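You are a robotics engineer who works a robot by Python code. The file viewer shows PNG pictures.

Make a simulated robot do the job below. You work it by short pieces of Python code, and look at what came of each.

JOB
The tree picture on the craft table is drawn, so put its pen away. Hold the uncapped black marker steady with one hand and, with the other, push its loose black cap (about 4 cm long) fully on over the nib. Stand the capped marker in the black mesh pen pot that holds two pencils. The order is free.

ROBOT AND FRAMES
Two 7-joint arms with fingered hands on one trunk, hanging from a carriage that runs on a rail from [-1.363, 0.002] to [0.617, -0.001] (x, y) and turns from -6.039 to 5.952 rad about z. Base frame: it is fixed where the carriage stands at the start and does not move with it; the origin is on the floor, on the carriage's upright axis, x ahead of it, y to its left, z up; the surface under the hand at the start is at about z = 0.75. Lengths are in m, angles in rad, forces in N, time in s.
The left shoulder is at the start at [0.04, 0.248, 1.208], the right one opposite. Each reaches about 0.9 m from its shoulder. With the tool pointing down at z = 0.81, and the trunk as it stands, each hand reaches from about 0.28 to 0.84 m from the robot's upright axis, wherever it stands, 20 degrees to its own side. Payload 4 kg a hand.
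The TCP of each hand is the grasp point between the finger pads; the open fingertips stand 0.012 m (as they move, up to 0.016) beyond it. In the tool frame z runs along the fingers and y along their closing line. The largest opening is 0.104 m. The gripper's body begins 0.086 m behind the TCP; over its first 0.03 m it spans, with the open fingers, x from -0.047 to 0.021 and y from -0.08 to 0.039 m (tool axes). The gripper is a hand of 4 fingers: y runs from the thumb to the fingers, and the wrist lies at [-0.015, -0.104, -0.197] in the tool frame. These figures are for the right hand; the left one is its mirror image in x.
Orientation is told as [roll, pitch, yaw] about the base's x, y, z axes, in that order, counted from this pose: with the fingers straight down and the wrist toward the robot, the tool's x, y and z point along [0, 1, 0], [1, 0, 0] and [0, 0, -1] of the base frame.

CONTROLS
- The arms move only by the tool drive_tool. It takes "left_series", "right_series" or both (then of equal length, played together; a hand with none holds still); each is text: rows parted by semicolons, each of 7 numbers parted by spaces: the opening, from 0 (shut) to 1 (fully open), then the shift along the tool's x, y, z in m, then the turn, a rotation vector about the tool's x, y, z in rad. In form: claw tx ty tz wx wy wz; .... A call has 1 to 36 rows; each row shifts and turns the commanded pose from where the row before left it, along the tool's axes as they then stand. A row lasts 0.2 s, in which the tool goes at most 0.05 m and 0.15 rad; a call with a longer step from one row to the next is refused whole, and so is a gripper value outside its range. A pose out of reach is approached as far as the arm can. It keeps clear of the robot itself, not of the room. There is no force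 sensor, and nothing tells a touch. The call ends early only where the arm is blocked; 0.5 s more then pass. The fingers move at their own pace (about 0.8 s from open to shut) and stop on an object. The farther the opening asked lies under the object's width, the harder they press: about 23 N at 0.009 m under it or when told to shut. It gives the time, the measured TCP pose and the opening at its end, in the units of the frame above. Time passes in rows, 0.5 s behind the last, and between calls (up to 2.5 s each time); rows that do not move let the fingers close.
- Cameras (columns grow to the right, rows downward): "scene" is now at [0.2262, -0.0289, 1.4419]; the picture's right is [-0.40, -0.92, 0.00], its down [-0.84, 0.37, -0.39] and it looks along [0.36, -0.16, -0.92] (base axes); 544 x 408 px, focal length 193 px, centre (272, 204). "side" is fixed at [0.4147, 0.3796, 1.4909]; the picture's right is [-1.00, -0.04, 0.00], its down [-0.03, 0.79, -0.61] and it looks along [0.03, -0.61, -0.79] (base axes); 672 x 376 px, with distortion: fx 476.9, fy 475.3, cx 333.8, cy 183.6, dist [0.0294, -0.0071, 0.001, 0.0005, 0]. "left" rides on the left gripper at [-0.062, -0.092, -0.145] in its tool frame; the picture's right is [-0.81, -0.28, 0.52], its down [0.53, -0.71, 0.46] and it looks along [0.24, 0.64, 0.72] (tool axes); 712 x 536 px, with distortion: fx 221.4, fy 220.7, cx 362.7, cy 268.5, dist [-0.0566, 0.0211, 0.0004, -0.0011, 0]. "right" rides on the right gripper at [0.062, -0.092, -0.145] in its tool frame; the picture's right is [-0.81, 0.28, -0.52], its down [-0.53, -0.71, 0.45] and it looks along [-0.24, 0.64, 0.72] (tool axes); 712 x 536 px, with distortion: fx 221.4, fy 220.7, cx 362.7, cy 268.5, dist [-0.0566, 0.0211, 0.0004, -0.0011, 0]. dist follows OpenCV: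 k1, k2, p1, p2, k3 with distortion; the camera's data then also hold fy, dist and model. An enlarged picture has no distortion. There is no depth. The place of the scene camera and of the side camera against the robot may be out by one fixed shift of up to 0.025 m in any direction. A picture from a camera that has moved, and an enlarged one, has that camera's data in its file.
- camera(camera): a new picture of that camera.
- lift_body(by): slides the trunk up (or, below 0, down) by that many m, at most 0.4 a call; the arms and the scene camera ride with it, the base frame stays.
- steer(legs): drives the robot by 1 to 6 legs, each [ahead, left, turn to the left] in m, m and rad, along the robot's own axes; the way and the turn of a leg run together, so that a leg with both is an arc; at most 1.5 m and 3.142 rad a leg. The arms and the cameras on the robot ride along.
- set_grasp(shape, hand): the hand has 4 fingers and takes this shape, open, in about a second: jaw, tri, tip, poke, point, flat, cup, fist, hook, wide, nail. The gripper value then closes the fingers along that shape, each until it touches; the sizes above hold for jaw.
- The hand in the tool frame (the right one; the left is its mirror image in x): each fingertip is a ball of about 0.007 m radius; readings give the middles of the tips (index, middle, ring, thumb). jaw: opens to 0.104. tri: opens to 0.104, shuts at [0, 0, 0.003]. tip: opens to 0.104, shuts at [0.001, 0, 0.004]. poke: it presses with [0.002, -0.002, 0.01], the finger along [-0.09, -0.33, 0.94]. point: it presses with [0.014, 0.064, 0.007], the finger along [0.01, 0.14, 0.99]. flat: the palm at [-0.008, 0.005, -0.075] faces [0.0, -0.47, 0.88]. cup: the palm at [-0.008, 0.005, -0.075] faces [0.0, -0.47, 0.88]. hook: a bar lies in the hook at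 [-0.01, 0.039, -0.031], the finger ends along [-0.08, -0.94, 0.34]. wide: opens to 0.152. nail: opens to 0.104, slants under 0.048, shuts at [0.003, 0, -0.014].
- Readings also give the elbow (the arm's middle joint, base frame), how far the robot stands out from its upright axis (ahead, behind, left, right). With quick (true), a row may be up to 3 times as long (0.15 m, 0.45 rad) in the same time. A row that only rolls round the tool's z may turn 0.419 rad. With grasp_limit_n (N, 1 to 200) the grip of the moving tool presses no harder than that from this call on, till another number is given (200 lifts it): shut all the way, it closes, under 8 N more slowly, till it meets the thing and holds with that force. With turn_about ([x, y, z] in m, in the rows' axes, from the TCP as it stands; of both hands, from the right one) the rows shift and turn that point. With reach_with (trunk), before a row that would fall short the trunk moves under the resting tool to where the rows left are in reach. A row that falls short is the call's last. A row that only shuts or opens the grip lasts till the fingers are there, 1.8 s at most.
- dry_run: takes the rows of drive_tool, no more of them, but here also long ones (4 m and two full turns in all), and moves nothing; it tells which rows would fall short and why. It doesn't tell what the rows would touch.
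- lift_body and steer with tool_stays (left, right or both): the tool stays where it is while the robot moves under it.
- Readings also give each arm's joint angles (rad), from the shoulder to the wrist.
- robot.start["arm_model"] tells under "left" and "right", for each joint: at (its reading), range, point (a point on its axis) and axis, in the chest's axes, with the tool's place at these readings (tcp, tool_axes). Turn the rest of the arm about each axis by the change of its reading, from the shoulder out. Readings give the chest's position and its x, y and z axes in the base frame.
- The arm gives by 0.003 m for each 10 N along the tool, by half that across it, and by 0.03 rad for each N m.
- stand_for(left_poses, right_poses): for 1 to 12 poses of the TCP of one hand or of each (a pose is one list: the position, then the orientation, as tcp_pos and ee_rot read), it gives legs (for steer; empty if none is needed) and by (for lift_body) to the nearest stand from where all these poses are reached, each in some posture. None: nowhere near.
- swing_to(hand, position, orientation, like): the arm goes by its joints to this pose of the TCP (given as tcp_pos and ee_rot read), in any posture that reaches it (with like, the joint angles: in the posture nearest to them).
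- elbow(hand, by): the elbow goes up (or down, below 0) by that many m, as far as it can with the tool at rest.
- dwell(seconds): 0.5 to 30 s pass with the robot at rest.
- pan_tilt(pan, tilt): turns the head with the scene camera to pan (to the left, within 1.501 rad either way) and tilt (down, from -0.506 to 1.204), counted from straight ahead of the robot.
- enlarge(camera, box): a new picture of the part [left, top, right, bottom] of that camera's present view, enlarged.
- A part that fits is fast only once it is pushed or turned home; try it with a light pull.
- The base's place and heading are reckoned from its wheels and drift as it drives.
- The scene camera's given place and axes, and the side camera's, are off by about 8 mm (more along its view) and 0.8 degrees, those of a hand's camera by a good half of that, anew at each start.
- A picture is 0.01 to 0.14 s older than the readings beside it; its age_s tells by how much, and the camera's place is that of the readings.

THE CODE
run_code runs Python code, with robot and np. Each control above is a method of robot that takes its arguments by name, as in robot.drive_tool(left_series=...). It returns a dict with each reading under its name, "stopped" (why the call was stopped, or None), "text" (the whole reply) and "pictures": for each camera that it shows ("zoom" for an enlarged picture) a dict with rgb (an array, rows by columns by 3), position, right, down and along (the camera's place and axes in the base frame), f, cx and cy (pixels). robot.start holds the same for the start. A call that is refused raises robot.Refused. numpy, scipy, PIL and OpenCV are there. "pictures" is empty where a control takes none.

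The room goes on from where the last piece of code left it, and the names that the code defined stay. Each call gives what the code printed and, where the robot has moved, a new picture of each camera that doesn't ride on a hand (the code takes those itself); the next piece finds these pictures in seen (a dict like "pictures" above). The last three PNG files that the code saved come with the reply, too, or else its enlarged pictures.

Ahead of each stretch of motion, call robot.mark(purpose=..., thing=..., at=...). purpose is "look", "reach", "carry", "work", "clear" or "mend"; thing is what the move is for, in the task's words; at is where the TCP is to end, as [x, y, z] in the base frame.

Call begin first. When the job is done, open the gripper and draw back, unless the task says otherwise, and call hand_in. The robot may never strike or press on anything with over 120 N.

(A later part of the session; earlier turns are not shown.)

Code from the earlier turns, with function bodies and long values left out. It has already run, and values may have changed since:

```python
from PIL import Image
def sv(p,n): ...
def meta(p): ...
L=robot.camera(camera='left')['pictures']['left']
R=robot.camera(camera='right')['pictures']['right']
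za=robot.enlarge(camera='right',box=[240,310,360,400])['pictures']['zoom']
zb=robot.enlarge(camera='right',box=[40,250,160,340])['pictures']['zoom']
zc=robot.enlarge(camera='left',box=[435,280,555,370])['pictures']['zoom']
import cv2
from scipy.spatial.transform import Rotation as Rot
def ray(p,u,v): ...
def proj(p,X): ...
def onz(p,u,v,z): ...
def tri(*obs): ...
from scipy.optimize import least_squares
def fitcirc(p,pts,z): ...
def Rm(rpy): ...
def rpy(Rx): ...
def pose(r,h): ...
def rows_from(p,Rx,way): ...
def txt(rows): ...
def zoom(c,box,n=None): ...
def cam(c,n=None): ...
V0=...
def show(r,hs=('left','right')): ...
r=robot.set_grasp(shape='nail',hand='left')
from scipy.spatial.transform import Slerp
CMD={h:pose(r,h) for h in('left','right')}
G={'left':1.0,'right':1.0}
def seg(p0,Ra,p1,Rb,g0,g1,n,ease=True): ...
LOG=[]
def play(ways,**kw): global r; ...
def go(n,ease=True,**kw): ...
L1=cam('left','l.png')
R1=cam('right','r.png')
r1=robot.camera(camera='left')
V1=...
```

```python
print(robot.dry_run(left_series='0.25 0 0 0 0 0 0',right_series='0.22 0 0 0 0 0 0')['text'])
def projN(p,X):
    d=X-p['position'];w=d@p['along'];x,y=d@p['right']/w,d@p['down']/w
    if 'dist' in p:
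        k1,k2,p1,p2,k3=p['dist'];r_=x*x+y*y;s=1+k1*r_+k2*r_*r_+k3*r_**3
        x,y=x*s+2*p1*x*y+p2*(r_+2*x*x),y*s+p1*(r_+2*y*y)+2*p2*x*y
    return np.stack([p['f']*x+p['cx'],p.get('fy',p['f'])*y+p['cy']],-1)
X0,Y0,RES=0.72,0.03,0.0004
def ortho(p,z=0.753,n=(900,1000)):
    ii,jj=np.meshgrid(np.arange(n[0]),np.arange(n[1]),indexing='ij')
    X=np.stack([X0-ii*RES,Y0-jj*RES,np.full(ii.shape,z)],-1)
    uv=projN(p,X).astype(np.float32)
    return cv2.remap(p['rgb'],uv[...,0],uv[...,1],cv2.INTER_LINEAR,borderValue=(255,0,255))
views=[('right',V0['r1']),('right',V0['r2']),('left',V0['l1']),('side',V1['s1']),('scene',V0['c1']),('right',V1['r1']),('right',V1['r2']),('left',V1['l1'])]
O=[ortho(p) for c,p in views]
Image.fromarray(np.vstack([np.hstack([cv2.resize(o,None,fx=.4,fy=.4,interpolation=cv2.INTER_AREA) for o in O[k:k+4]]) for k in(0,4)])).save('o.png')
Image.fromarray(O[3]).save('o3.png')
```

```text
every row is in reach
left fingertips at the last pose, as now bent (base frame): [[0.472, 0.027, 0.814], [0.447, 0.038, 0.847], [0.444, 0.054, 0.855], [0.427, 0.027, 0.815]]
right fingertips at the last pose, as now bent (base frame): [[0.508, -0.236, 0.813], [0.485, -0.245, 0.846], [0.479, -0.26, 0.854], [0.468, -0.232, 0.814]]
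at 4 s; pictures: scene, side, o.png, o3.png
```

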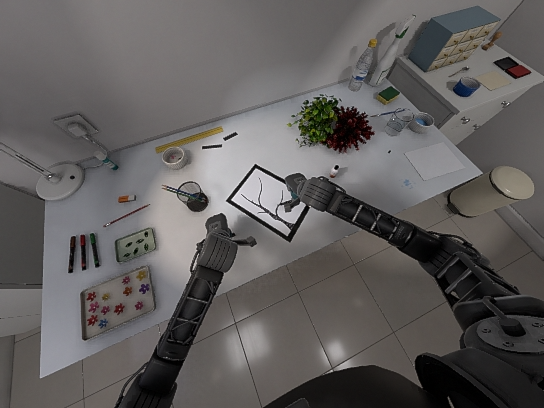

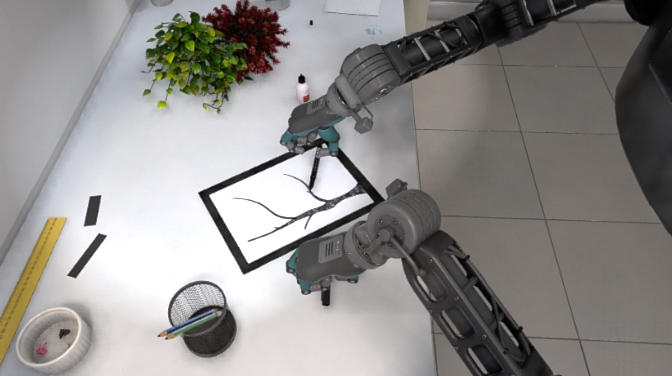

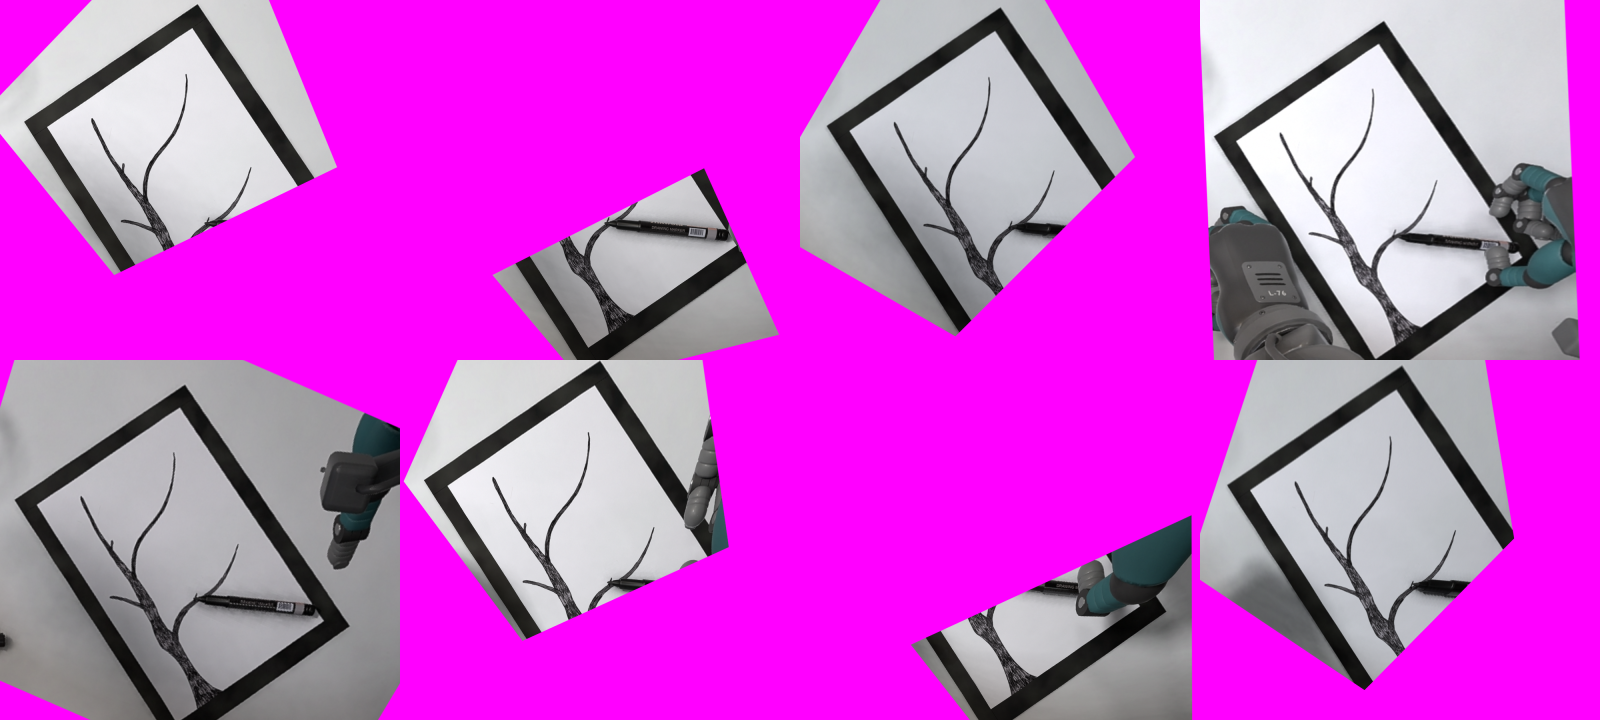

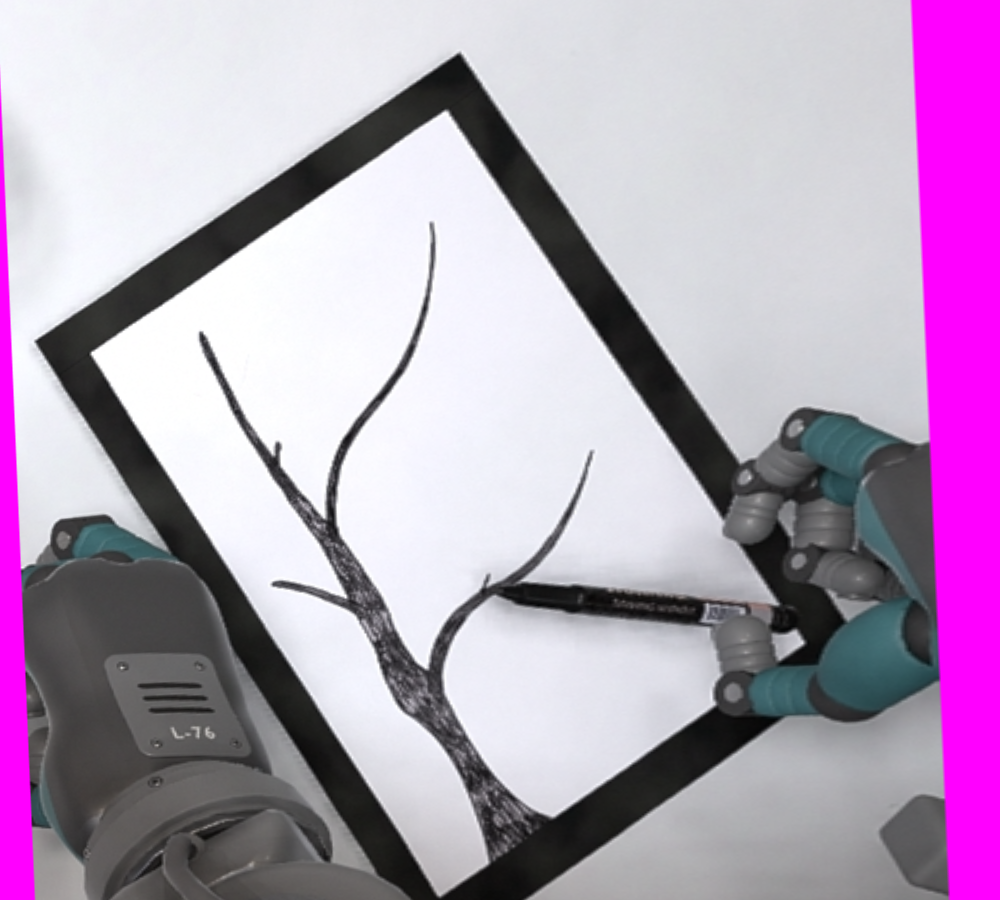

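```python
feat=[(36,342),(91,353),(460,53),(447,110),(202,335),(432,225),(591,453),(275,584),(276,460),(333,525),(350,603),(432,675),(492,858),(552,818),(410,705)]
def gray(o): return cv2.cvtColor(o,cv2.COLOR_RGB2GRAY).astype(np.float32)
ref=gray(O[3]);hw=22
obs=[]
for vi,(o,(c,p)) in enumerate(zip(O,views)):
    g=gray(o);bad=(o[...,0]>200)&(o[...,1]<60)
    s=''
    for fi,(u,v) in enumerate(feat):
        T=ref[v-hw:v+hw+1,u-hw:u+hw+1]
        u0,v0=max(0,u-hw-60),max(0,v-hw-60)
        W=g[v0:v+hw+61,u0:u+hw+61]
        m=cv2.matchTemplate(W,T,cv2.TM_CCOEFF_NORMED);_,mx,_,(a,b)=cv2.minMaxLoc(m)
        if mx<0.9 or a in(0,m.shape[1]-1) or b in(0,m.shape[0]-1) or bad[v0+b:v0+b+2*hw+1,u0+a:u0+a+2*hw+1].any(): continue
        da=0.5*(m[b,a-1]-m[b,a+1])/(m[b,a-1]-2*m[b,a]+m[b,a+1]);db=0.5*(m[b-1,a]-m[b+1,a])/(m[b-1,a]-2*m[b,a]+m[b+1,a])
        uu,vv=u0+a+hw+da,v0+b+hw+db
        X=np.array([X0-vv*RES,Y0-uu*RES,0.753]);obs.append((vi,fi,projN(p,X)));s+=f' {fi}:({uu-u:.0f},{vv-v:.0f})'
    print(vi,c,s)
cams=['left','right','side','scene']
def corr(p,d):
    B=np.stack([p['right'],p['down'],p['along']],1);U,_,Vt=np.linalg.svd(B);B=U@Vt
    B2=B@Rot.from_rotvec(d[:3]).as_matrix();q=dict(p)
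    q['position']=p['position']+B@d[3:6];q['right'],q['down'],q['along']=B2.T;return q
sig={'left':[.005]*3+[.003]*3,'right':[.005]*3+[.003]*3,'side':[.01]*3+[.015]*3,'scene':[.01]*3+[.015]*3}
grp=[0,0,1,2,3,4,4,5]
def unpack(x): return {c:x[6*i:6*i+6] for i,c in enumerate(cams)},x[24],x[25:25+2*len(feat)].reshape(-1,2),x[25+2*len(feat):].reshape(-1,6)
def res(x,obs):
    D,z,F,E=unpack(x);out=[]
    P=[corr(p,D[c]+E[grp[i]]) for i,(c,p) in enumerate(views)]
    for vi,fi,uv in obs: out+=list((projN(P[vi],np.array([*F[fi],z]))-uv)/0.5)
    for c in cams: out+=list(D[c]/sig[c])
    out+=list((E/np.array([.001]*3+[.0003]*3)).ravel())
    return np.array(out)
x0=np.r_[np.zeros(24),0.753,np.array([[X0-v*RES,Y0-u*RES] for u,v in feat]).ravel(),np.zeros(36)]
sol=least_squares(res,x0,args=(obs,),loss='soft_l1',x_scale=0.01)
e=np.linalg.norm(sol.fun[:2*len(obs)].reshape(-1,2),axis=1)*.5
obs2=[o for o,k in zip(obs,e) if k<2.0];print(len(obs),len(obs2))
sol=least_squares(res,sol.x,args=(obs2,),x_scale=0.01)
D,zt,F,E=unpack(sol.x);C=np.linalg.inv(sol.jac.T@sol.jac);sd=np.sqrt(np.diag(C))
print('rms',np.sqrt((sol.fun[:2*len(obs2)]**2).mean())*.5,'z',zt,sd[24])
for i,c in enumerate(cams): print(c,D[c],sd[6*i:6*i+6])
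print(E)
```

```text
0 right  0:(26,-37) 1:(27,-35) 3:(34,-39) 4:(29,-36) 5:(34,-37) 6:(35,-31) 7:(31,-31) 8:(30,-34) 9:(32,-31) 10:(31,-31)
1 right  11:(33,-30) 12:(32,-29) 13:(33,-29) 14:(32,-29)
2 left  0:(32,-26) 1:(33,-26) 3:(41,-32) 4:(35,-27) 5:(41,-29) 6:(43,-23) 7:(37,-21) 8:(37,-24) 9:(38,-22) 10:(38,-21) 11:(40,-19) 14:(39,-19)
3 side  0:(0,-0) 1:(0,-0) 2:(0,0) 3:(0,0) 4:(-0,-0) 5:(-0,0) 6:(-0,0) 7:(0,-0) 8:(0,-0) 9:(0,-0) 10:(-0,0) 11:(0,-0) 12:(-0,0) 13:(0,-0) 14:(-0,0)
4 scene  0:(2,8) 1:(1,9) 2:(3,10) 3:(3,9) 4:(2,9) 5:(3,9) 6:(3,10) 7:(2,9) 8:(2,9) 9:(3,10) 10:(3,10) 11:(3,9) 12:(3,9) 13:(4,9) 14:(3,10)
5 right  0:(25,-41) 1:(28,-39) 3:(40,-46) 4:(32,-39) 5:(40,-41) 6:(43,-33) 7:(35,-30) 8:(35,-33) 9:(37,-31) 10:(37,-29)
6 right  12:(39,-25) 13:(40,-26) 14:(38,-27)
7 left  0:(33,-28) 1:(35,-28) 3:(44,-35) 4:(38,-27) 5:(44,-31) 6:(46,-23) 7:(40,-21) 8:(39,-25) 9:(41,-22) 10:(41,-21) 11:(43,-19) 14:(42,-18)
81 81
rms 0.1990232981247852 z 0.7546136245784503 0.0021750439392971095
left [-0.001   0.0031 -0.0014 -0.      0.0003  0.0016] [0.0021 0.0018 0.0023 0.0021 0.002  0.0021]
right [-0.007   0.0019 -0.0084 -0.0014  0.0004 -0.0026] [0.002  0.0022 0.0025 0.0021 0.0021 0.002 ]
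side [ 0.0026 -0.0035  0.0006 -0.0029 -0.011  -0.0004] [0.0038 0.0036 0.0029 0.0036 0.0039 0.0026]
scene [ 0.0082  0.0033 -0.0014  0.0058 -0.0089 -0.0006] [0.0043 0.0053 0.0033 0.0043 0.0036 0.0026]
[[ 0.0005  0.0004 -0.0002  0.0003 -0.     -0.0004]
 [-0.0002  0.0006  0.0002  0.0004 -0.0001  0.0003]
 [ 0.     -0.      0.     -0.     -0.     -0.    ]
 [ 0.0001  0.     -0.      0.     -0.     -0.    ]
 [-0.0008 -0.0003 -0.0001 -0.0003  0.0001  0.0004]
 [ 0.0002 -0.0005 -0.0003 -0.0004  0.0001 -0.0002]]
at 4 s; pictures: none, as the robot has not moved
```

```python
def tipsW(r,h):
    p,Q=pose(r,h);return np.array(r[h+'_fingertips'])@Q.T+p
def ball(img,p,X,rad,col=(255,0,0),s=1):
    d=X-p['position'];n=np.linalg.norm(d);d=d/n;a=np.cross(d,[0.1,0.2,1]);a/=np.linalg.norm(a);b=np.cross(d,a)
    t=np.linspace(0,2*np.pi,40);P=projN(p,X+rad*(np.outer(np.cos(t),a)+np.outer(np.sin(t),b)))
    for u,v in P: cv2.circle(img,(int(round((u+.5)*s)),int(round((v+.5)*s))),1,col,-1)
def bright(a,g=0.6): return (255*(a/255.)**g).astype(np.uint8)
zl=zoom('left',[305,255,395,345]);zr=zoom('right',[330,255,420,345])
for h,p,n in(('left',zl,'a.png'),('right',zr,'b.png')):
    q=corr(p,D[h]);img=bright(p['rgb']).copy();T=tipsW(r,h)
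    for X,rad in((T[0],.007),(T[3],.008)): ball(img,q,X,rad);print(h,proj(q,X),proj(p,X))
    Image.fromarray(img).save(n)
```

```text
left [346.7905 151.404 ] [351.4515 154.5075]
left [432.0232 445.1493] [436.2379 445.4649]
right [368.0159 163.3693] [362.6524 176.155 ]
right [302.6707 406.8793] [296.7645 425.5601]
at 4 s; pictures: a.png, b.png
```

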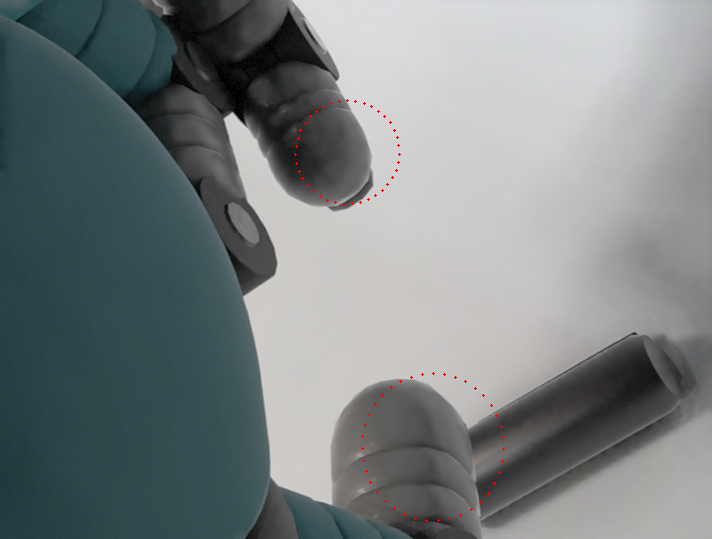

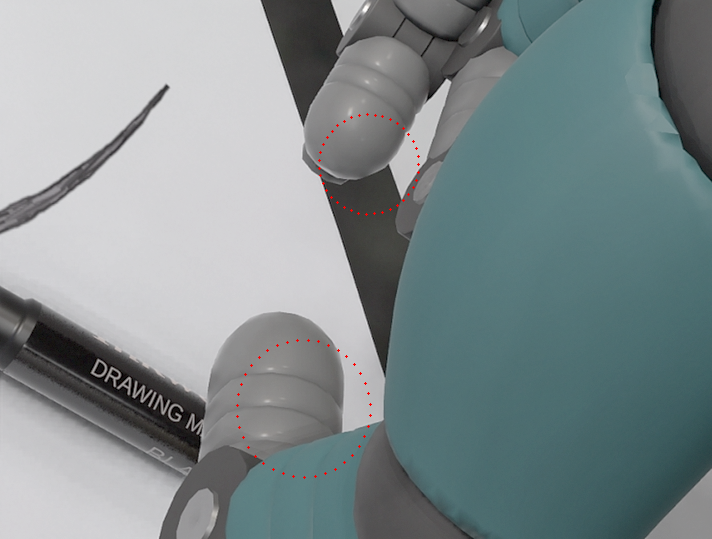

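```python
# nominal mounts: average over the two poses
def Bof(p):
    B=np.stack([p['right'],p['down'],p['along']],1);U,_,Vt=np.linalg.svd(B);return U@Vt
MN={}
for h,ps in(('left',(L,L1)),('right',(R,R1))):
    Rs=[]
    for p,rr in zip(ps,(robot.start,r)):
        t,Q=pose(rr,h);print(h,Q.T@(p['position']-t));Rs.append(Q.T@Bof(p))
    print(Rot.from_matrix(Rs[0].T@Rs[1]).as_rotvec())
    MN[h]=(np.array([0.062 if h=='right' else -0.062,-0.092,-0.145]),Rot.from_matrix(Rs).mean().as_matrix())
def mounted(p,h,t,Q):
    q=dict(p);q['position']=t+Q@MN[h][0];q['right'],q['down'],q['along']=(Q@MN[h][1]).T;return q
r_hover=r
viewsM=[]
for i,(c,p) in enumerate(views):
    viewsM.append((c,mounted(p,c,*pose(robot.start if i<3 else r_hover,c)) if c in MN else p))
tipobs=[('left',zl,r['left_fingertips'][0],(320,156)),('left',zl,r['left_fingertips'][3],(400,447)),('right',zr,r['right_fingertips'][0],(354,130)),('right',zr,r['right_fingertips'][3],(276,380))]
sig['left']=sig['right']=[.006]*3+[.004]*3
def res2(x,obs,views):
    D,z,F,E=unpack(x);out=[]
    P=[corr(p,D[c]+E[grp[i]]) for i,(c,p) in enumerate(views)]
    for vi,fi,uv in obs: out+=list((projN(P[vi],np.array([*F[fi],z]))-uv)/0.3)
    for c in cams: out+=list(D[c]/sig[c])
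    out+=list((E/np.array([.0015]*3+[.0005]*3)).ravel())
    for h,p,X,uv in tipobs: out+=list((projN(corr(mounted(p,h,np.zeros(3),np.eye(3)),D[h]),np.array(X))-uv)/4)
    return np.array(out)
for vs in(views,viewsM):
    sol=least_squares(res2,sol.x,args=(obs2,vs),x_scale=0.01)
    D,zt,F,E=unpack(sol.x);C=np.linalg.inv(sol.jac.T@sol.jac);sd=np.sqrt(np.diag(C))
    print('cost',sol.cost,'z',zt,sd[24],sol.fun[-8:]*4)
    for i,c in enumerate(cams): print(c,D[c],sd[6*i:6*i+6])
    print(E)
def cv(p,h,rr,k): return corr(mounted(p,h,*pose(rr,h)),D[h]+E[k])
A0=cv(za,'right',robot.start,0);A1=cv(V1['rt'],'right',r,4)
zm=zt+0.0055
print('nib',tri((A0,128,161),(A1,148,198)),onz(A0,128,161,zm),onz(A1,148,198,zm),'tail',onz(A0,486,386,zm))
print('shoulder',onz(A0,238,230,zm),onz(A1,277,275,zm))
B0=cv(zb,'right',robot.start,0);C0=cv(zc,'left',robot.start,1);C1=cv(zl,'left',r,5)
print('closed',tri((B0,387,295),(C0,408,228),(C1,662,368)),onz(C1,662,368,zt+.006),'open',tri((B0,160,196),(C0,264,299)))
```

```text
left [-0.0609 -0.0922 -0.1443]
left [-0.0602 -0.0911 -0.1429]
[ 0.0009  0.0016 -0.002 ]
right [ 0.0629 -0.0923 -0.1432]
right [ 0.0625 -0.0918 -0.1458]
[ 0.0008 -0.0042 -0.0022]
cost 38.24943469434996 z 0.752808686871342 0.0013182765667791175 [ 0.2839  1.7012 -1.1911 -0.5218 -4.0183  5.3927  5.0603 -3.4251]
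left [-0.0018  0.0044 -0.0014  0.0031  0.0003  0.0008] [0.0019 0.0018 0.0019 0.0004 0.0005 0.0011]
right [-0.0084  0.0006 -0.0093  0.0012  0.0034 -0.0017] [0.0019 0.0021 0.002  0.0005 0.0004 0.0011]
side [ 0.0038 -0.0027  0.     -0.002  -0.0117  0.0012] [0.0028 0.0028 0.0025 0.0023 0.0024 0.0017]
scene [ 0.0067  0.005  -0.0023  0.0082 -0.0094 -0.0011] [0.0033 0.0039 0.0028 0.0028 0.0023 0.0015]
[[ 0.0006  0.0002 -0.0003  0.0004 -0.0003 -0.0008]
 [-0.      0.0004 -0.0001  0.0006 -0.0002  0.0005]
 [ 0.0001 -0.0001  0.     -0.     -0.      0.    ]
 [ 0.0002  0.0001 -0.0001  0.     -0.     -0.    ]
 [-0.0008 -0.0004 -0.0002 -0.0006  0.0002  0.0007]
 [ 0.0001  0.     -0.     -0.0004  0.     -0.0005]]
cost 34.58746680997957 z 0.751808468104321 0.0013142382016222717 [-0.5071 -0.9225 -0.041   0.5786 -4.5014  4.3661  3.9648 -2.7307]
left [-0.0015  0.0066 -0.0003  0.0027  0.0009  0.0031] [0.0019 0.0018 0.0019 0.0004 0.0005 0.0011]
right [-0.0105 -0.0003 -0.0089  0.0015  0.0032 -0.0007] [0.0019 0.0021 0.002  0.0005 0.0004 0.0011]
side [ 0.0051 -0.0007  0.0008 -0.0041 -0.0108  0.001 ] [0.0028 0.0028 0.0025 0.0023 0.0024 0.0017]
scene [ 0.0048  0.0067 -0.0013  0.0079 -0.0113 -0.0019] [0.0033 0.0039 0.0028 0.0029 0.0023 0.0015]
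[[-0.0007  0.0017  0.0007  0.0001 -0.0001 -0.0001]
 [-0.0003  0.0002  0.0004  0.0002 -0.0001 -0.0001]
 [ 0.0001 -0.      0.     -0.     -0.      0.    ]
 [ 0.0001  0.0001 -0.      0.     -0.     -0.    ]
 [ 0.0003 -0.0016 -0.0012 -0.0001  0.     -0.    ]
 [ 0.0001  0.0003 -0.0004 -0.0001  0.0002  0.0002]]
nib (array([ 0.4893, -0.1811,  0.7585]), array([0., 0.])) [ 0.4896 -0.1811  0.7573] [ 0.4899 -0.1812  0.7573] tail [ 0.4781 -0.3023  0.7573]
shoulder [ 0.4863 -0.2167  0.7573] [ 0.4857 -0.2166  0.7573]
closed (array([0.447 , 0.0081, 0.7566]), array([0.0001, 0.0001, 0.0001])) [0.4464 0.0079 0.7578] open (array([0.4461, 0.0489, 0.7591]), array([0.0001, 0.0001]))
at 4 s; pictures: none, as the robot has not moved
```

```python
robot.mark(purpose='reach',thing='black marker and its cap',at=[0.4836,-0.2461,0.744])
QL=Rm([0,0,0.005]);QR=Rm([0,0,-0.095])
pl=np.array([0.449,0.0243,0.7465]);pr=np.array([0.4836,-0.2461,0.7465])
wl=seg(*CMD['left'],pl+[0,0,.018],QL,.25,.25,3,False)+seg(pl+[0,0,.018],QL,pl+[0,0,.004],QL,.25,.25,2,False)+[(.25,pl,QL)]
wr=seg(*CMD['right'],pr+[0,0,.018],QR,.22,.22,3,False)+seg(pr+[0,0,.018],QR,pr+[0,0,.004],QR,.22,.22,2,False)+[(.22,pr,QR)]
play({'left':wl,'right':wr})
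zl2=zoom('left',[305,255,405,355]);zr2=zoom('right',[315,255,415,355])
Image.fromarray(bright(zl2['rgb'])).save('a.png');Image.fromarray(bright(zr2['rgb'])).save('b.png')
zs2=zoom('side',[280,130,350,190],'c.png')
```

```text
t 5.7 stopped None
left [0.4472, 0.0239, 0.7461] [0.0, -0.001, 0.008] open 0.0258 
  tips [[-0.0021, 0.0203, -0.0121], [0.0086, -0.0039, -0.0475], [0.0248, -0.0067, -0.0553], [-0.0018, -0.0196, -0.0151]] 
  q [0.154, 0.222, -0.808, 1.862, -0.218, -1.374, 0.86] elbow [0.1103, 0.2969, 0.8918]
right [0.483, -0.2457, 0.7465] [-0.004, 0.002, -0.1] open 0.0224 
  tips [[0.0029, 0.0185, -0.0125], [-0.0081, -0.0054, -0.0474], [-0.0251, -0.0067, -0.0549], [0.0022, -0.02, -0.0155]] 
  q [0.11, 0.745, -0.579, 1.957, 0.194, -1.148, 0.878] elbow [0.0929, -0.4559, 0.9625]
chest [-0.0003, -0.0005, 1.2071]
at 6 s; pictures: scene, side, a.png, b.png, c.png
```

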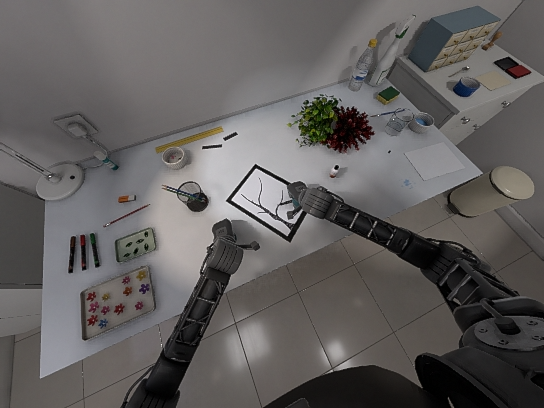

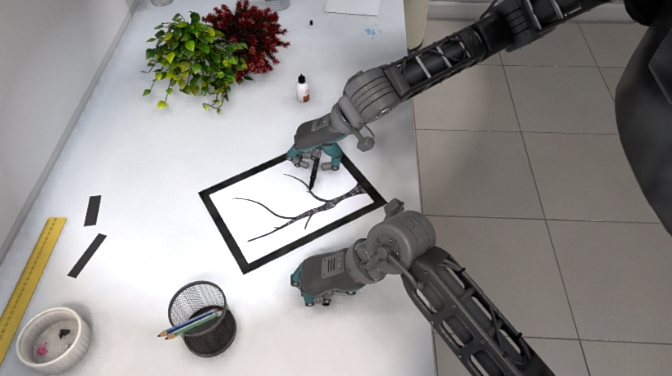

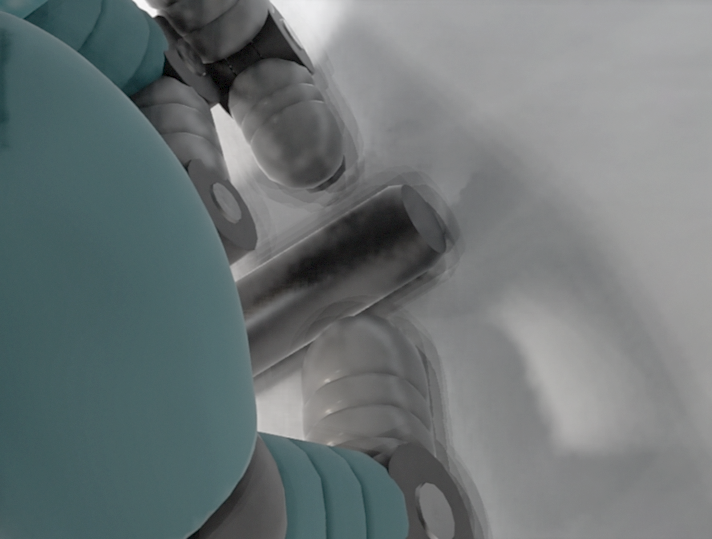

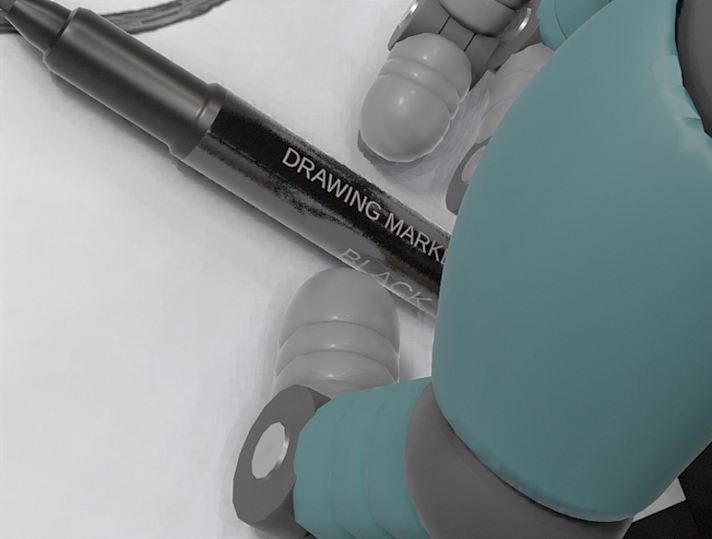

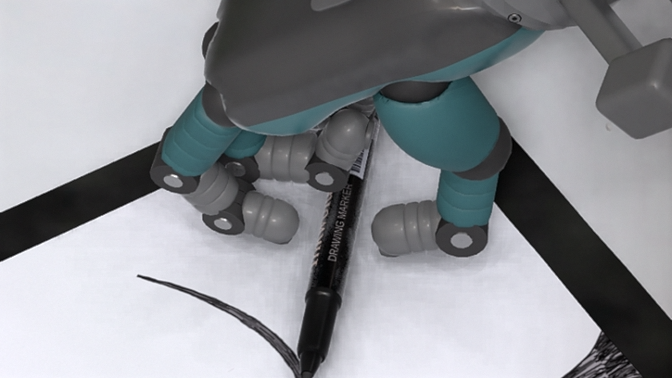

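```python
pl=pl-[0,0,.0035];pr=pr-[0,0,.0035]
play({'left':[(.25,pl,QL),(.25,pl,QL),(0,pl,QL)],'right':[(.22,pr,QR),(.22,pr,QR),(0,pr,QR)]},grasp_limit_n=5)
zl2=zoom('left',[305,255,405,355]);zr2=zoom('right',[300,245,420,365])
Image.fromarray(bright(zl2['rgb'])).save('a.png');Image.fromarray(bright(zr2['rgb'])).save('b.png')
zs2=zoom('side',[280,130,350,190],'c.png')
```

```text
t 7.8 stopped None
left [0.449, 0.0243, 0.743] [0.0, -0.001, 0.008] open 0.01 
  tips [[-0.0037, 0.0112, -0.0134], [0.0095, -0.0042, -0.0527], [0.0247, -0.0066, -0.0603], [-0.0031, -0.0124, -0.0158]] 
  q [0.152, 0.222, -0.808, 1.854, -0.22, -1.363, 0.864] elbow [0.1112, 0.2973, 0.8931]
right [0.4838, -0.246, 0.7434] [-0.004, 0.001, -0.1] open 0.0079 
  tips [[0.0035, 0.0092, -0.0138], [-0.0092, -0.0022, -0.0527], [-0.025, -0.007, -0.0609], [0.003, -0.0131, -0.0158]] 
  q [0.108, 0.744, -0.579, 1.95, 0.188, -1.14, 0.878] elbow [0.0955, -0.4547, 0.959]
chest [-0.0, -0.0006, 1.2071]
at 8 s; pictures: scene, side, a.png, b.png, c.png
```

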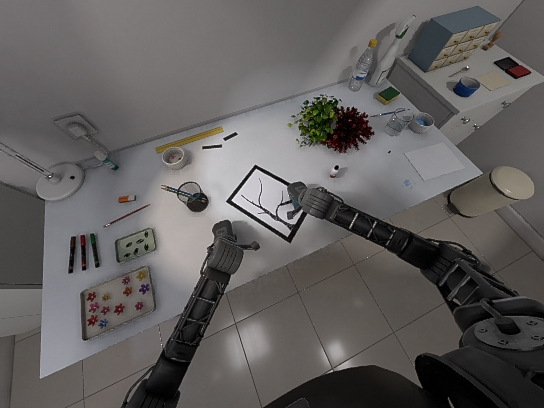

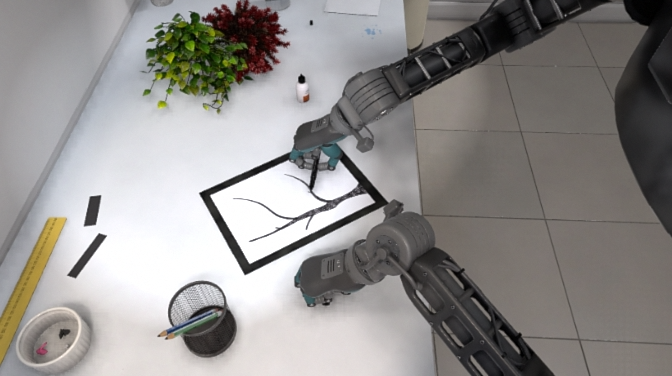

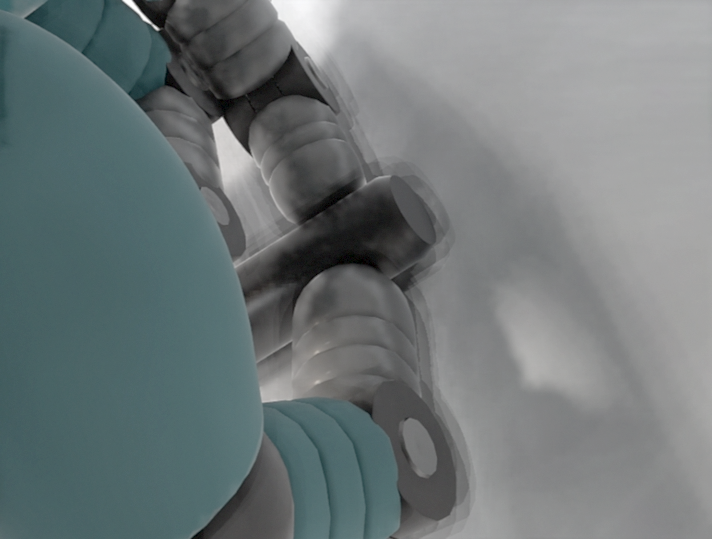

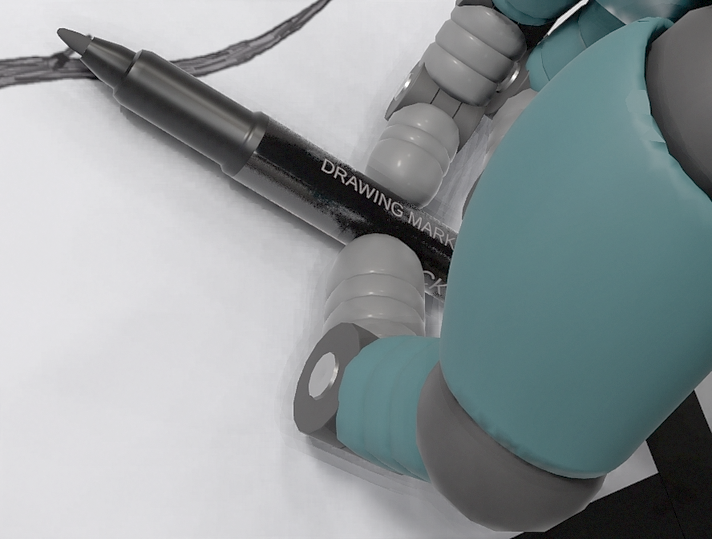

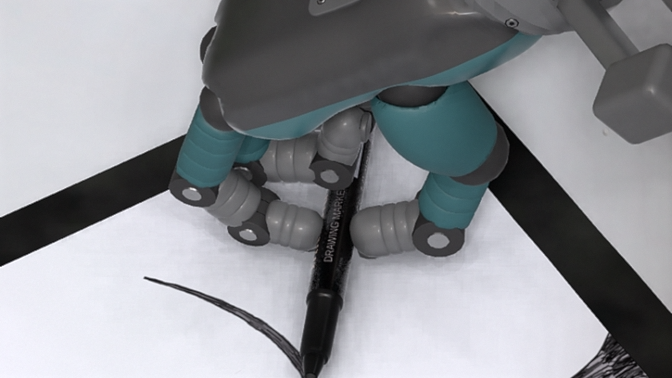

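```python
robot.mark(purpose='carry',thing='black marker and its cap',at=[0.4836,-0.2461,0.80])
zs_=[.004,.011,.019,.027,.036,.046,.057]
play({'left':[(0,pl+[0,0,z],QL) for z in zs_],'right':[(0,pr+[0,0,z],QR) for z in zs_]})
zl3=zoom('left',[305,255,405,355]);zr3=zoom('right',[300,245,420,365])
Image.fromarray(bright(zl3['rgb'])).save('a.png');Image.fromarray(bright(zr3['rgb'])).save('b.png')
zs3=zoom('side',[275,110,355,190],'c.png')
```

```text
t 9.8 stopped None
left [0.447, 0.0242, 0.8008] [0.0, -0.001, 0.008] open 0.0097 
  tips [[-0.0037, 0.0112, -0.0134], [0.0094, -0.0031, -0.0567], [0.0249, -0.0053, -0.0636], [-0.0031, -0.0124, -0.0158]] 
  q [0.197, 0.211, -0.794, 1.97, -0.182, -1.511, 0.819] elbow [0.1237, 0.2949, 0.8955]
right [0.4822, -0.2469, 0.7984] [-0.004, 0.002, -0.1] open 0.0074 
  tips [[0.0035, 0.0092, -0.0138], [-0.0088, -0.0031, -0.0572], [-0.0251, -0.0041, -0.0645], [0.003, -0.0131, -0.0158]] 
  q [0.15, 0.792, -0.545, 2.068, 0.272, -1.264, 0.871] elbow [0.1035, -0.4685, 0.9783]
chest [-0.0, -0.0003, 1.2093]
at 10 s; pictures: scene, side, a.png, b.png, c.png
```

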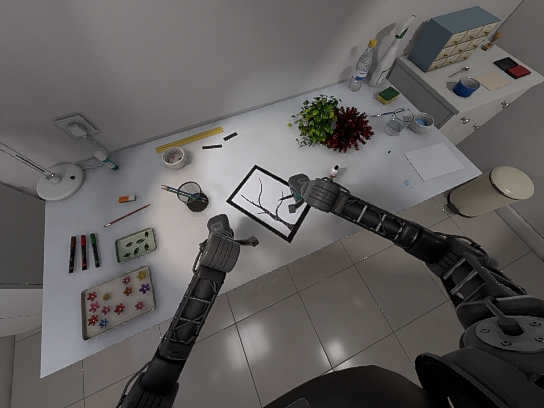

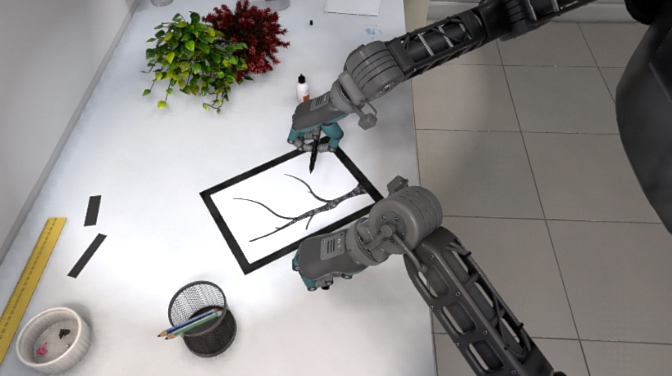

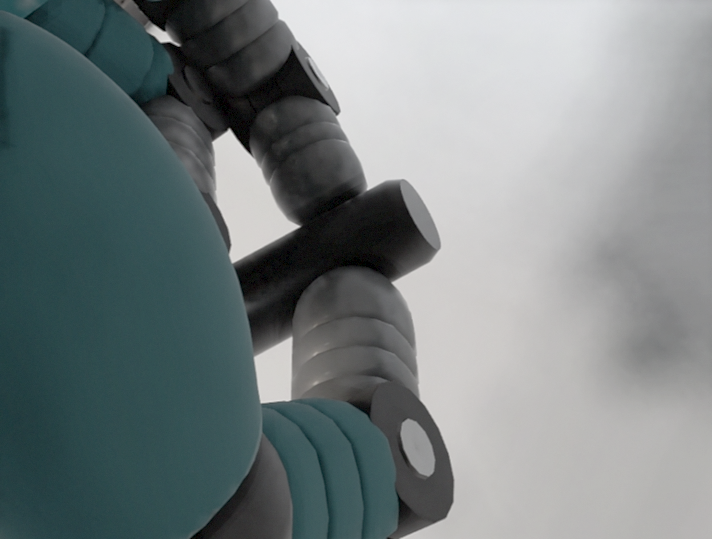

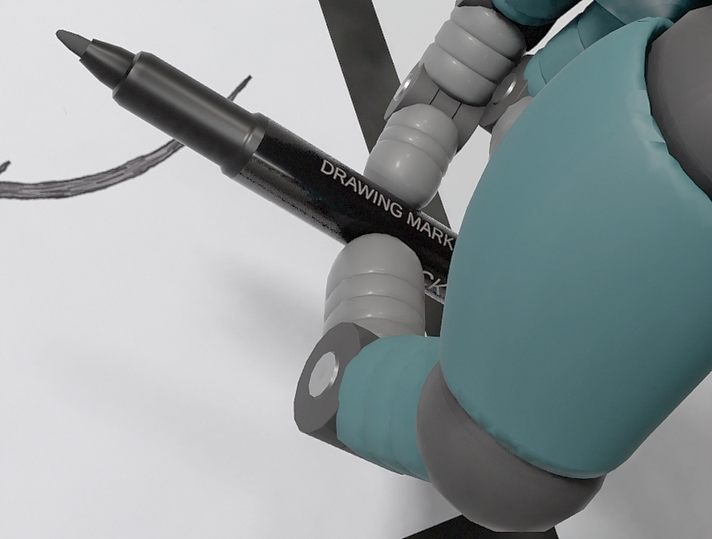

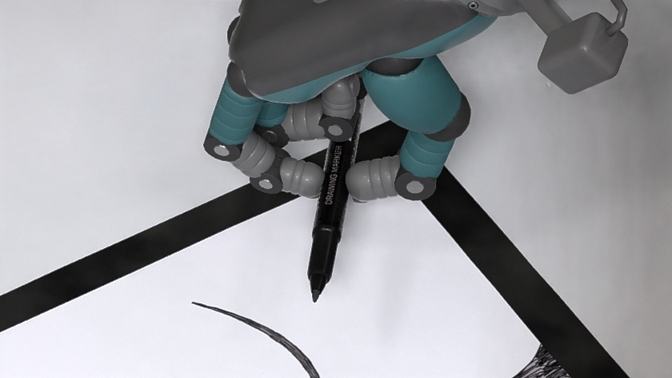

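```python
pl2=CMD['left'][0]+[0,0,.008];pr2=CMD['right'][0]+[0,0,.008]
play({'left':[(0,pl2-[0,0,.004],QL),(0,pl2,QL)],'right':[(0,pr2-[0,0,.004],QR),(0,pr2,QR)]},grasp_limit_n=16)
zl3=zoom('left',[305,255,405,355]);zr3=zoom('right',[300,245,420,365])
Image.fromarray(bright(zl3['rgb'])).save('a.png');Image.fromarray(bright(zr3['rgb'])).save('b.png')
zs3=zoom('side',[275,110,355,190],'c.png')
def axR(a,ang): return Rot.from_rotvec(np.array(a)*ang).as_matrix()
def meet(M,th,phR,phL,gap):
    T=axR([0,1,0],th);a=T@[0,0,1]
    Qr=T@axR([0,0,1],phR)@Rm([np.pi/2,0,0]);Ql=T@axR([0,0,1],phL)@Rm([-np.pi/2,0,0])
    return (M+a*gap-Ql@np.array([0.025,-0.0003,-0.0145]),Ql),(M-Qr@np.array([0.067,-0.0015,-0.0145]),Qr),a
for th in(0.5,):
  for phL in(0,-0.2):
    (a1,b1),(a2,b2),ax=meet(np.array([0.50,0.02,1.04]),th,0,phL,0.015)
    print(th,phL,a1,rpy(b1),a2,rpy(b2))
    print(robot.dry_run(left_series=txt(rows_from(*CMD['left'],[(0,a1,b1),(0,a1-ax*.06,b1)])),right_series=txt(rows_from(*CMD['right'],[(0,a2,b2),(0,a2,b2)])))['text'])
```

```text
t 10.6 stopped None
left [0.4482, 0.0242, 0.8074] [0.0, -0.001, 0.008] open 0.007 
  tips [[-0.0031, 0.0113, -0.013], [0.0084, -0.0035, -0.0578], [0.0247, -0.0035, -0.0652], [-0.0045, -0.0109, -0.0162]] 
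  q [0.202, 0.209, -0.791, 1.984, -0.178, -1.531, 0.812] elbow [0.1272, 0.2933, 0.8996]
right [0.484, -0.2457, 0.8074] [-0.004, 0.002, -0.1] open 0.005 
  tips [[0.0062, 0.0085, -0.012], [-0.0089, -0.0031, -0.0572], [-0.0255, -0.0038, -0.0654], [0.0008, -0.0116, -0.0161]] 
  q [0.159, 0.796, -0.538, 2.082, 0.286, -1.283, 0.866] elbow [0.1047, -0.4685, 0.9767]
chest [-0.0, -0.0003, 1.2093]
0.5 0 [0.5194 0.0055 1.075 ] [-1.5708  0.5     0.    ] [0.4692 0.0345 0.9805] [ 1.5708  0.5    -0.    ]
every row is in reach
left fingertips at the last pose, as now bent (base frame): [[0.501, 0.018, 1.019], [0.483, 0.063, 1.016], [0.475, 0.07, 1.002], [0.483, 0.021, 1.031]]
right fingertips at the last pose, as now bent (base frame): [[0.478, 0.021, 0.981], [0.462, -0.024, 0.974], [0.454, -0.031, 0.96], [0.46, 0.018, 0.986]]
0.5 -0.2 [0.5169 0.0057 1.0763] [-1.6789  0.4891 -0.227 ] [0.4692 0.0345 0.9805] [ 1.5708  0.5    -0.    ]
every row is in reach
left fingertips at the last pose, as now bent (base frame): [[0.501, 0.016, 1.019], [0.491, 0.063, 1.011], [0.484, 0.07, 0.997], [0.483, 0.023, 1.03]]
right fingertips at the last pose, as now bent (base frame): [[0.478, 0.021, 0.981], [0.462, -0.024, 0.974], [0.454, -0.031, 0.96], [0.46, 0.018, 0.986]]
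at 11 s; pictures: scene, side, a.png, b.png, c.png
```

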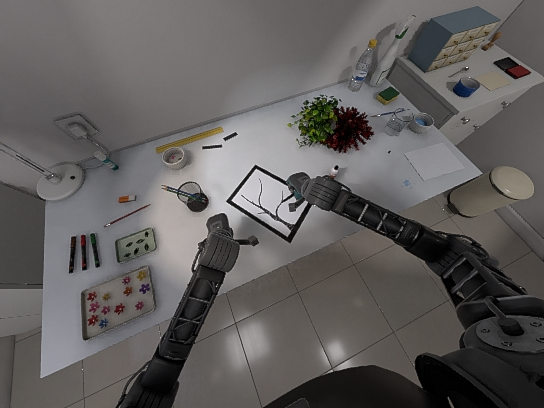

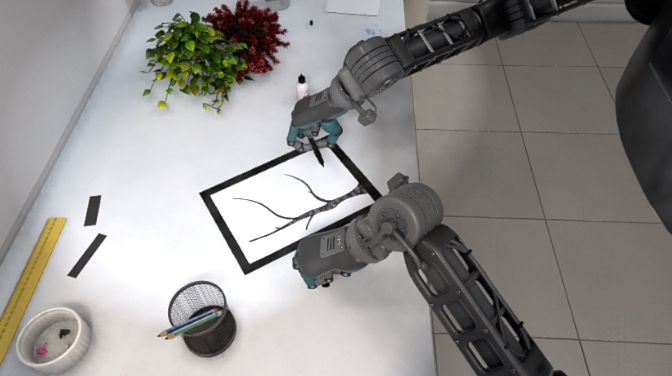

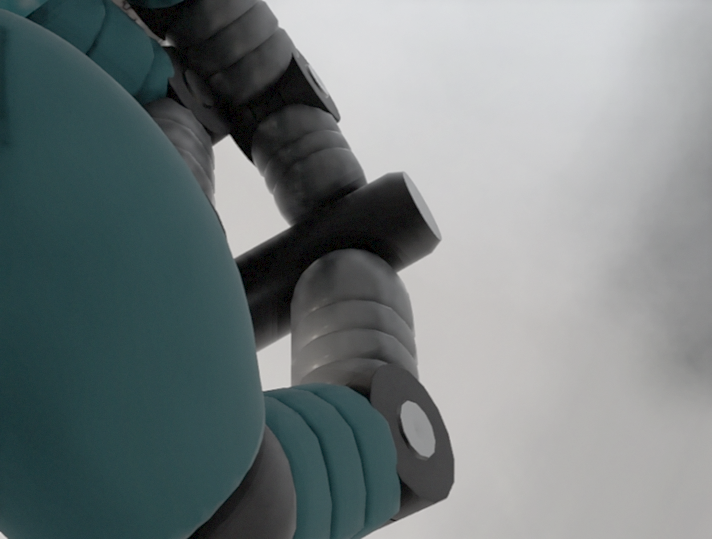

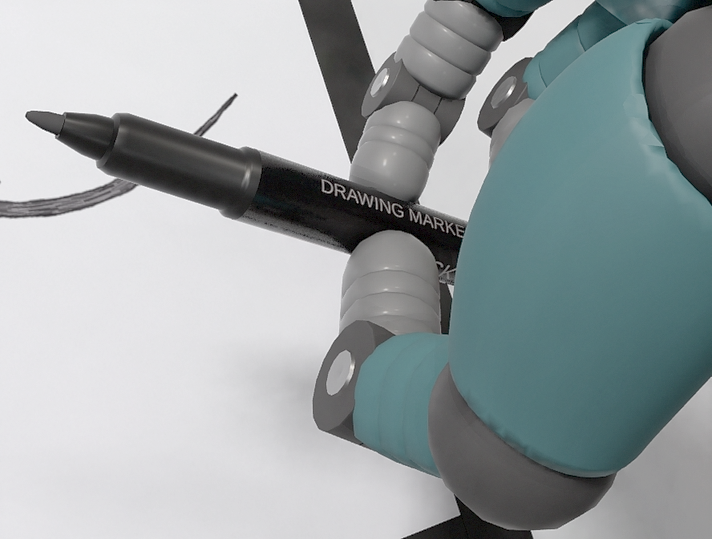

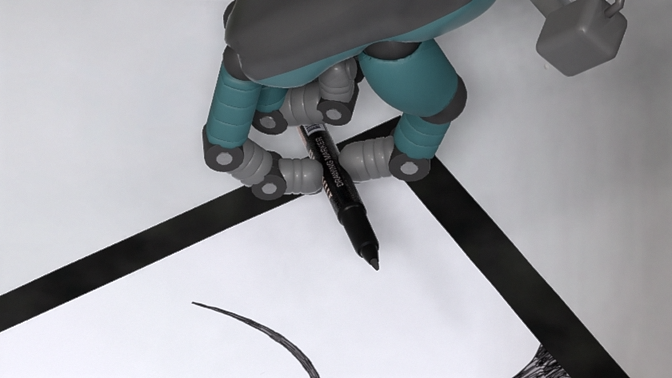

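```python
zl4=zoom('left',[305,255,405,355]);zr4=zoom('right',[300,245,420,365])
Image.fromarray(bright(zl4['rgb'])).save('a.png');Image.fromarray(bright(zr4['rgb'])).save('b.png')
zs4=zoom('side',[275,110,355,190],'c.png')
print(robot.dry_run(left_series='0 0 0 0 0 0 0',right_series='0 0 0 0 0 0 0')['text'])
```

```text
every row is in reach
left fingertips at the last pose, as now bent (base frame): [[0.46, 0.021, 0.821], [0.446, 0.033, 0.866], [0.445, 0.049, 0.873], [0.438, 0.02, 0.824]]
right fingertips at the last pose, as now bent (base frame): [[0.492, -0.242, 0.821], [0.48, -0.255, 0.866], [0.477, -0.271, 0.873], [0.473, -0.244, 0.824]]
at 11 s; pictures: scene, side, a.png, b.png, c.png
```

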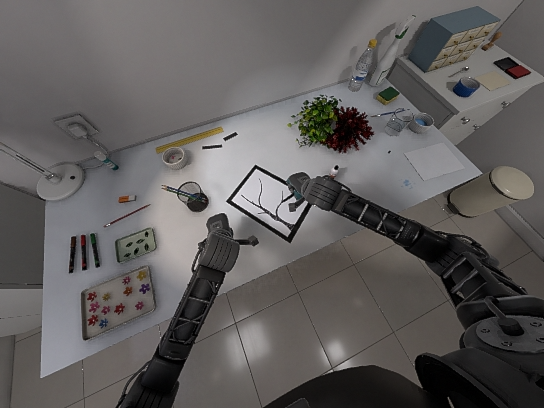

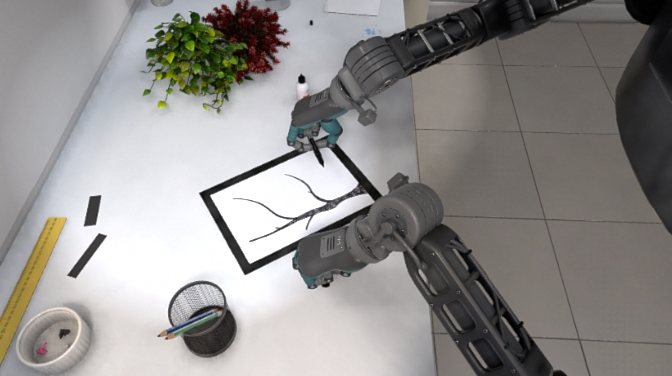

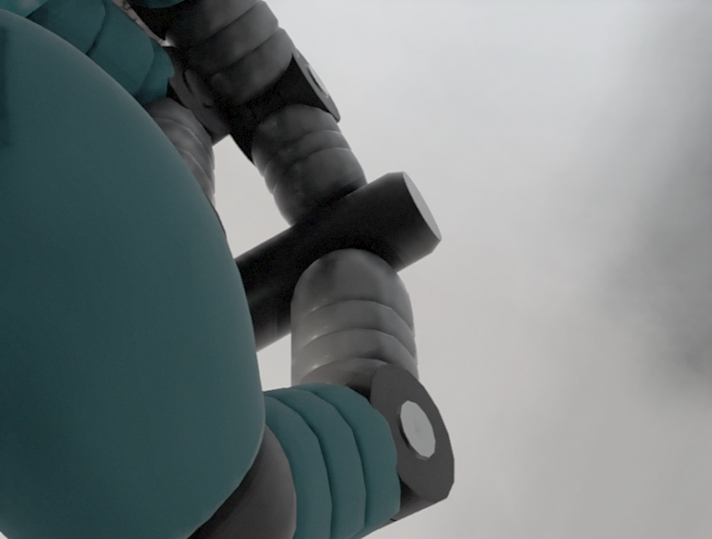

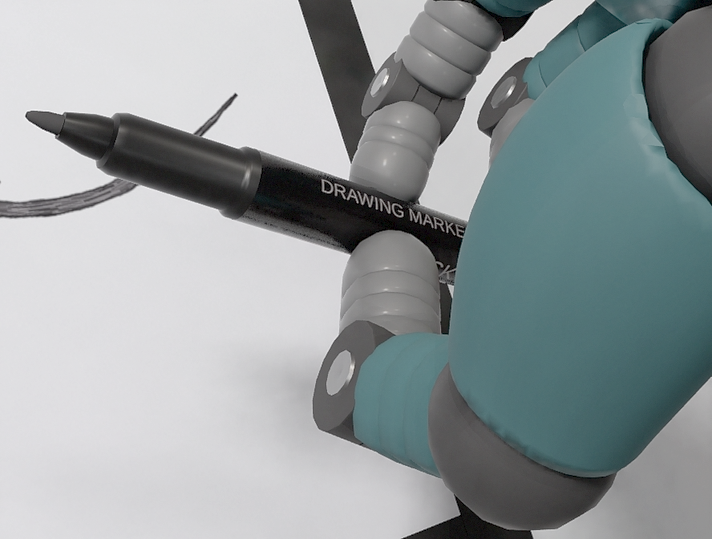

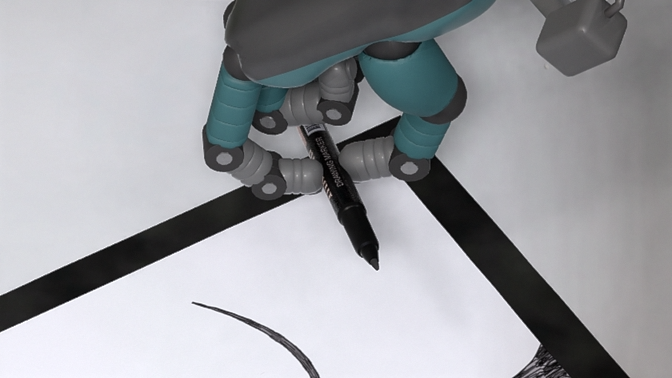

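```python
pl2=CMD['left'][0];pr2=CMD['right'][0]
zs_=[.003,.008,.014]
play({'left':[(0,pl2+[0,0,z],QL) for z in zs_],'right':[(0,pr2+[0,0,z],QR) for z in zs_]},grasp_limit_n=8)
zl4=zoom('left',[305,255,405,355]);zr4=zoom('right',[285,245,405,365])
Image.fromarray(bright(zl4['rgb'])).save('a.png');Image.fromarray(bright(zr4['rgb'])).save('b.png')
zs4=zoom('side',[275,105,355,175],'c.png')
```

```text
t 11.8 stopped None
left [0.4486, 0.0232, 0.8225] [0.0, -0.001, 0.008] open 0.0063 
  tips [[-0.003, 0.0101, -0.0132], [0.01, -0.0021, -0.0582], [0.0246, -0.0037, -0.0662], [-0.0025, -0.0129, -0.016]] 
  q [0.216, 0.199, -0.784, 2.007, -0.171, -1.569, 0.798] elbow [0.1318, 0.2933, 0.8969]
right [0.4832, -0.2463, 0.8241] [-0.004, 0.002, -0.1] open 0.0049 
  tips [[0.0041, 0.0078, -0.0144], [-0.0089, -0.0031, -0.0572], [-0.0255, -0.0038, -0.0654], [0.0029, -0.0125, -0.0145]] 
  q [0.171, 0.805, -0.524, 2.11, 0.307, -1.316, 0.862] elbow [0.1086, -0.4694, 0.9817]
chest [-0.0, -0.0005, 1.2093]
at 12 s; pictures: scene, side, a.png, b.png, c.png
```

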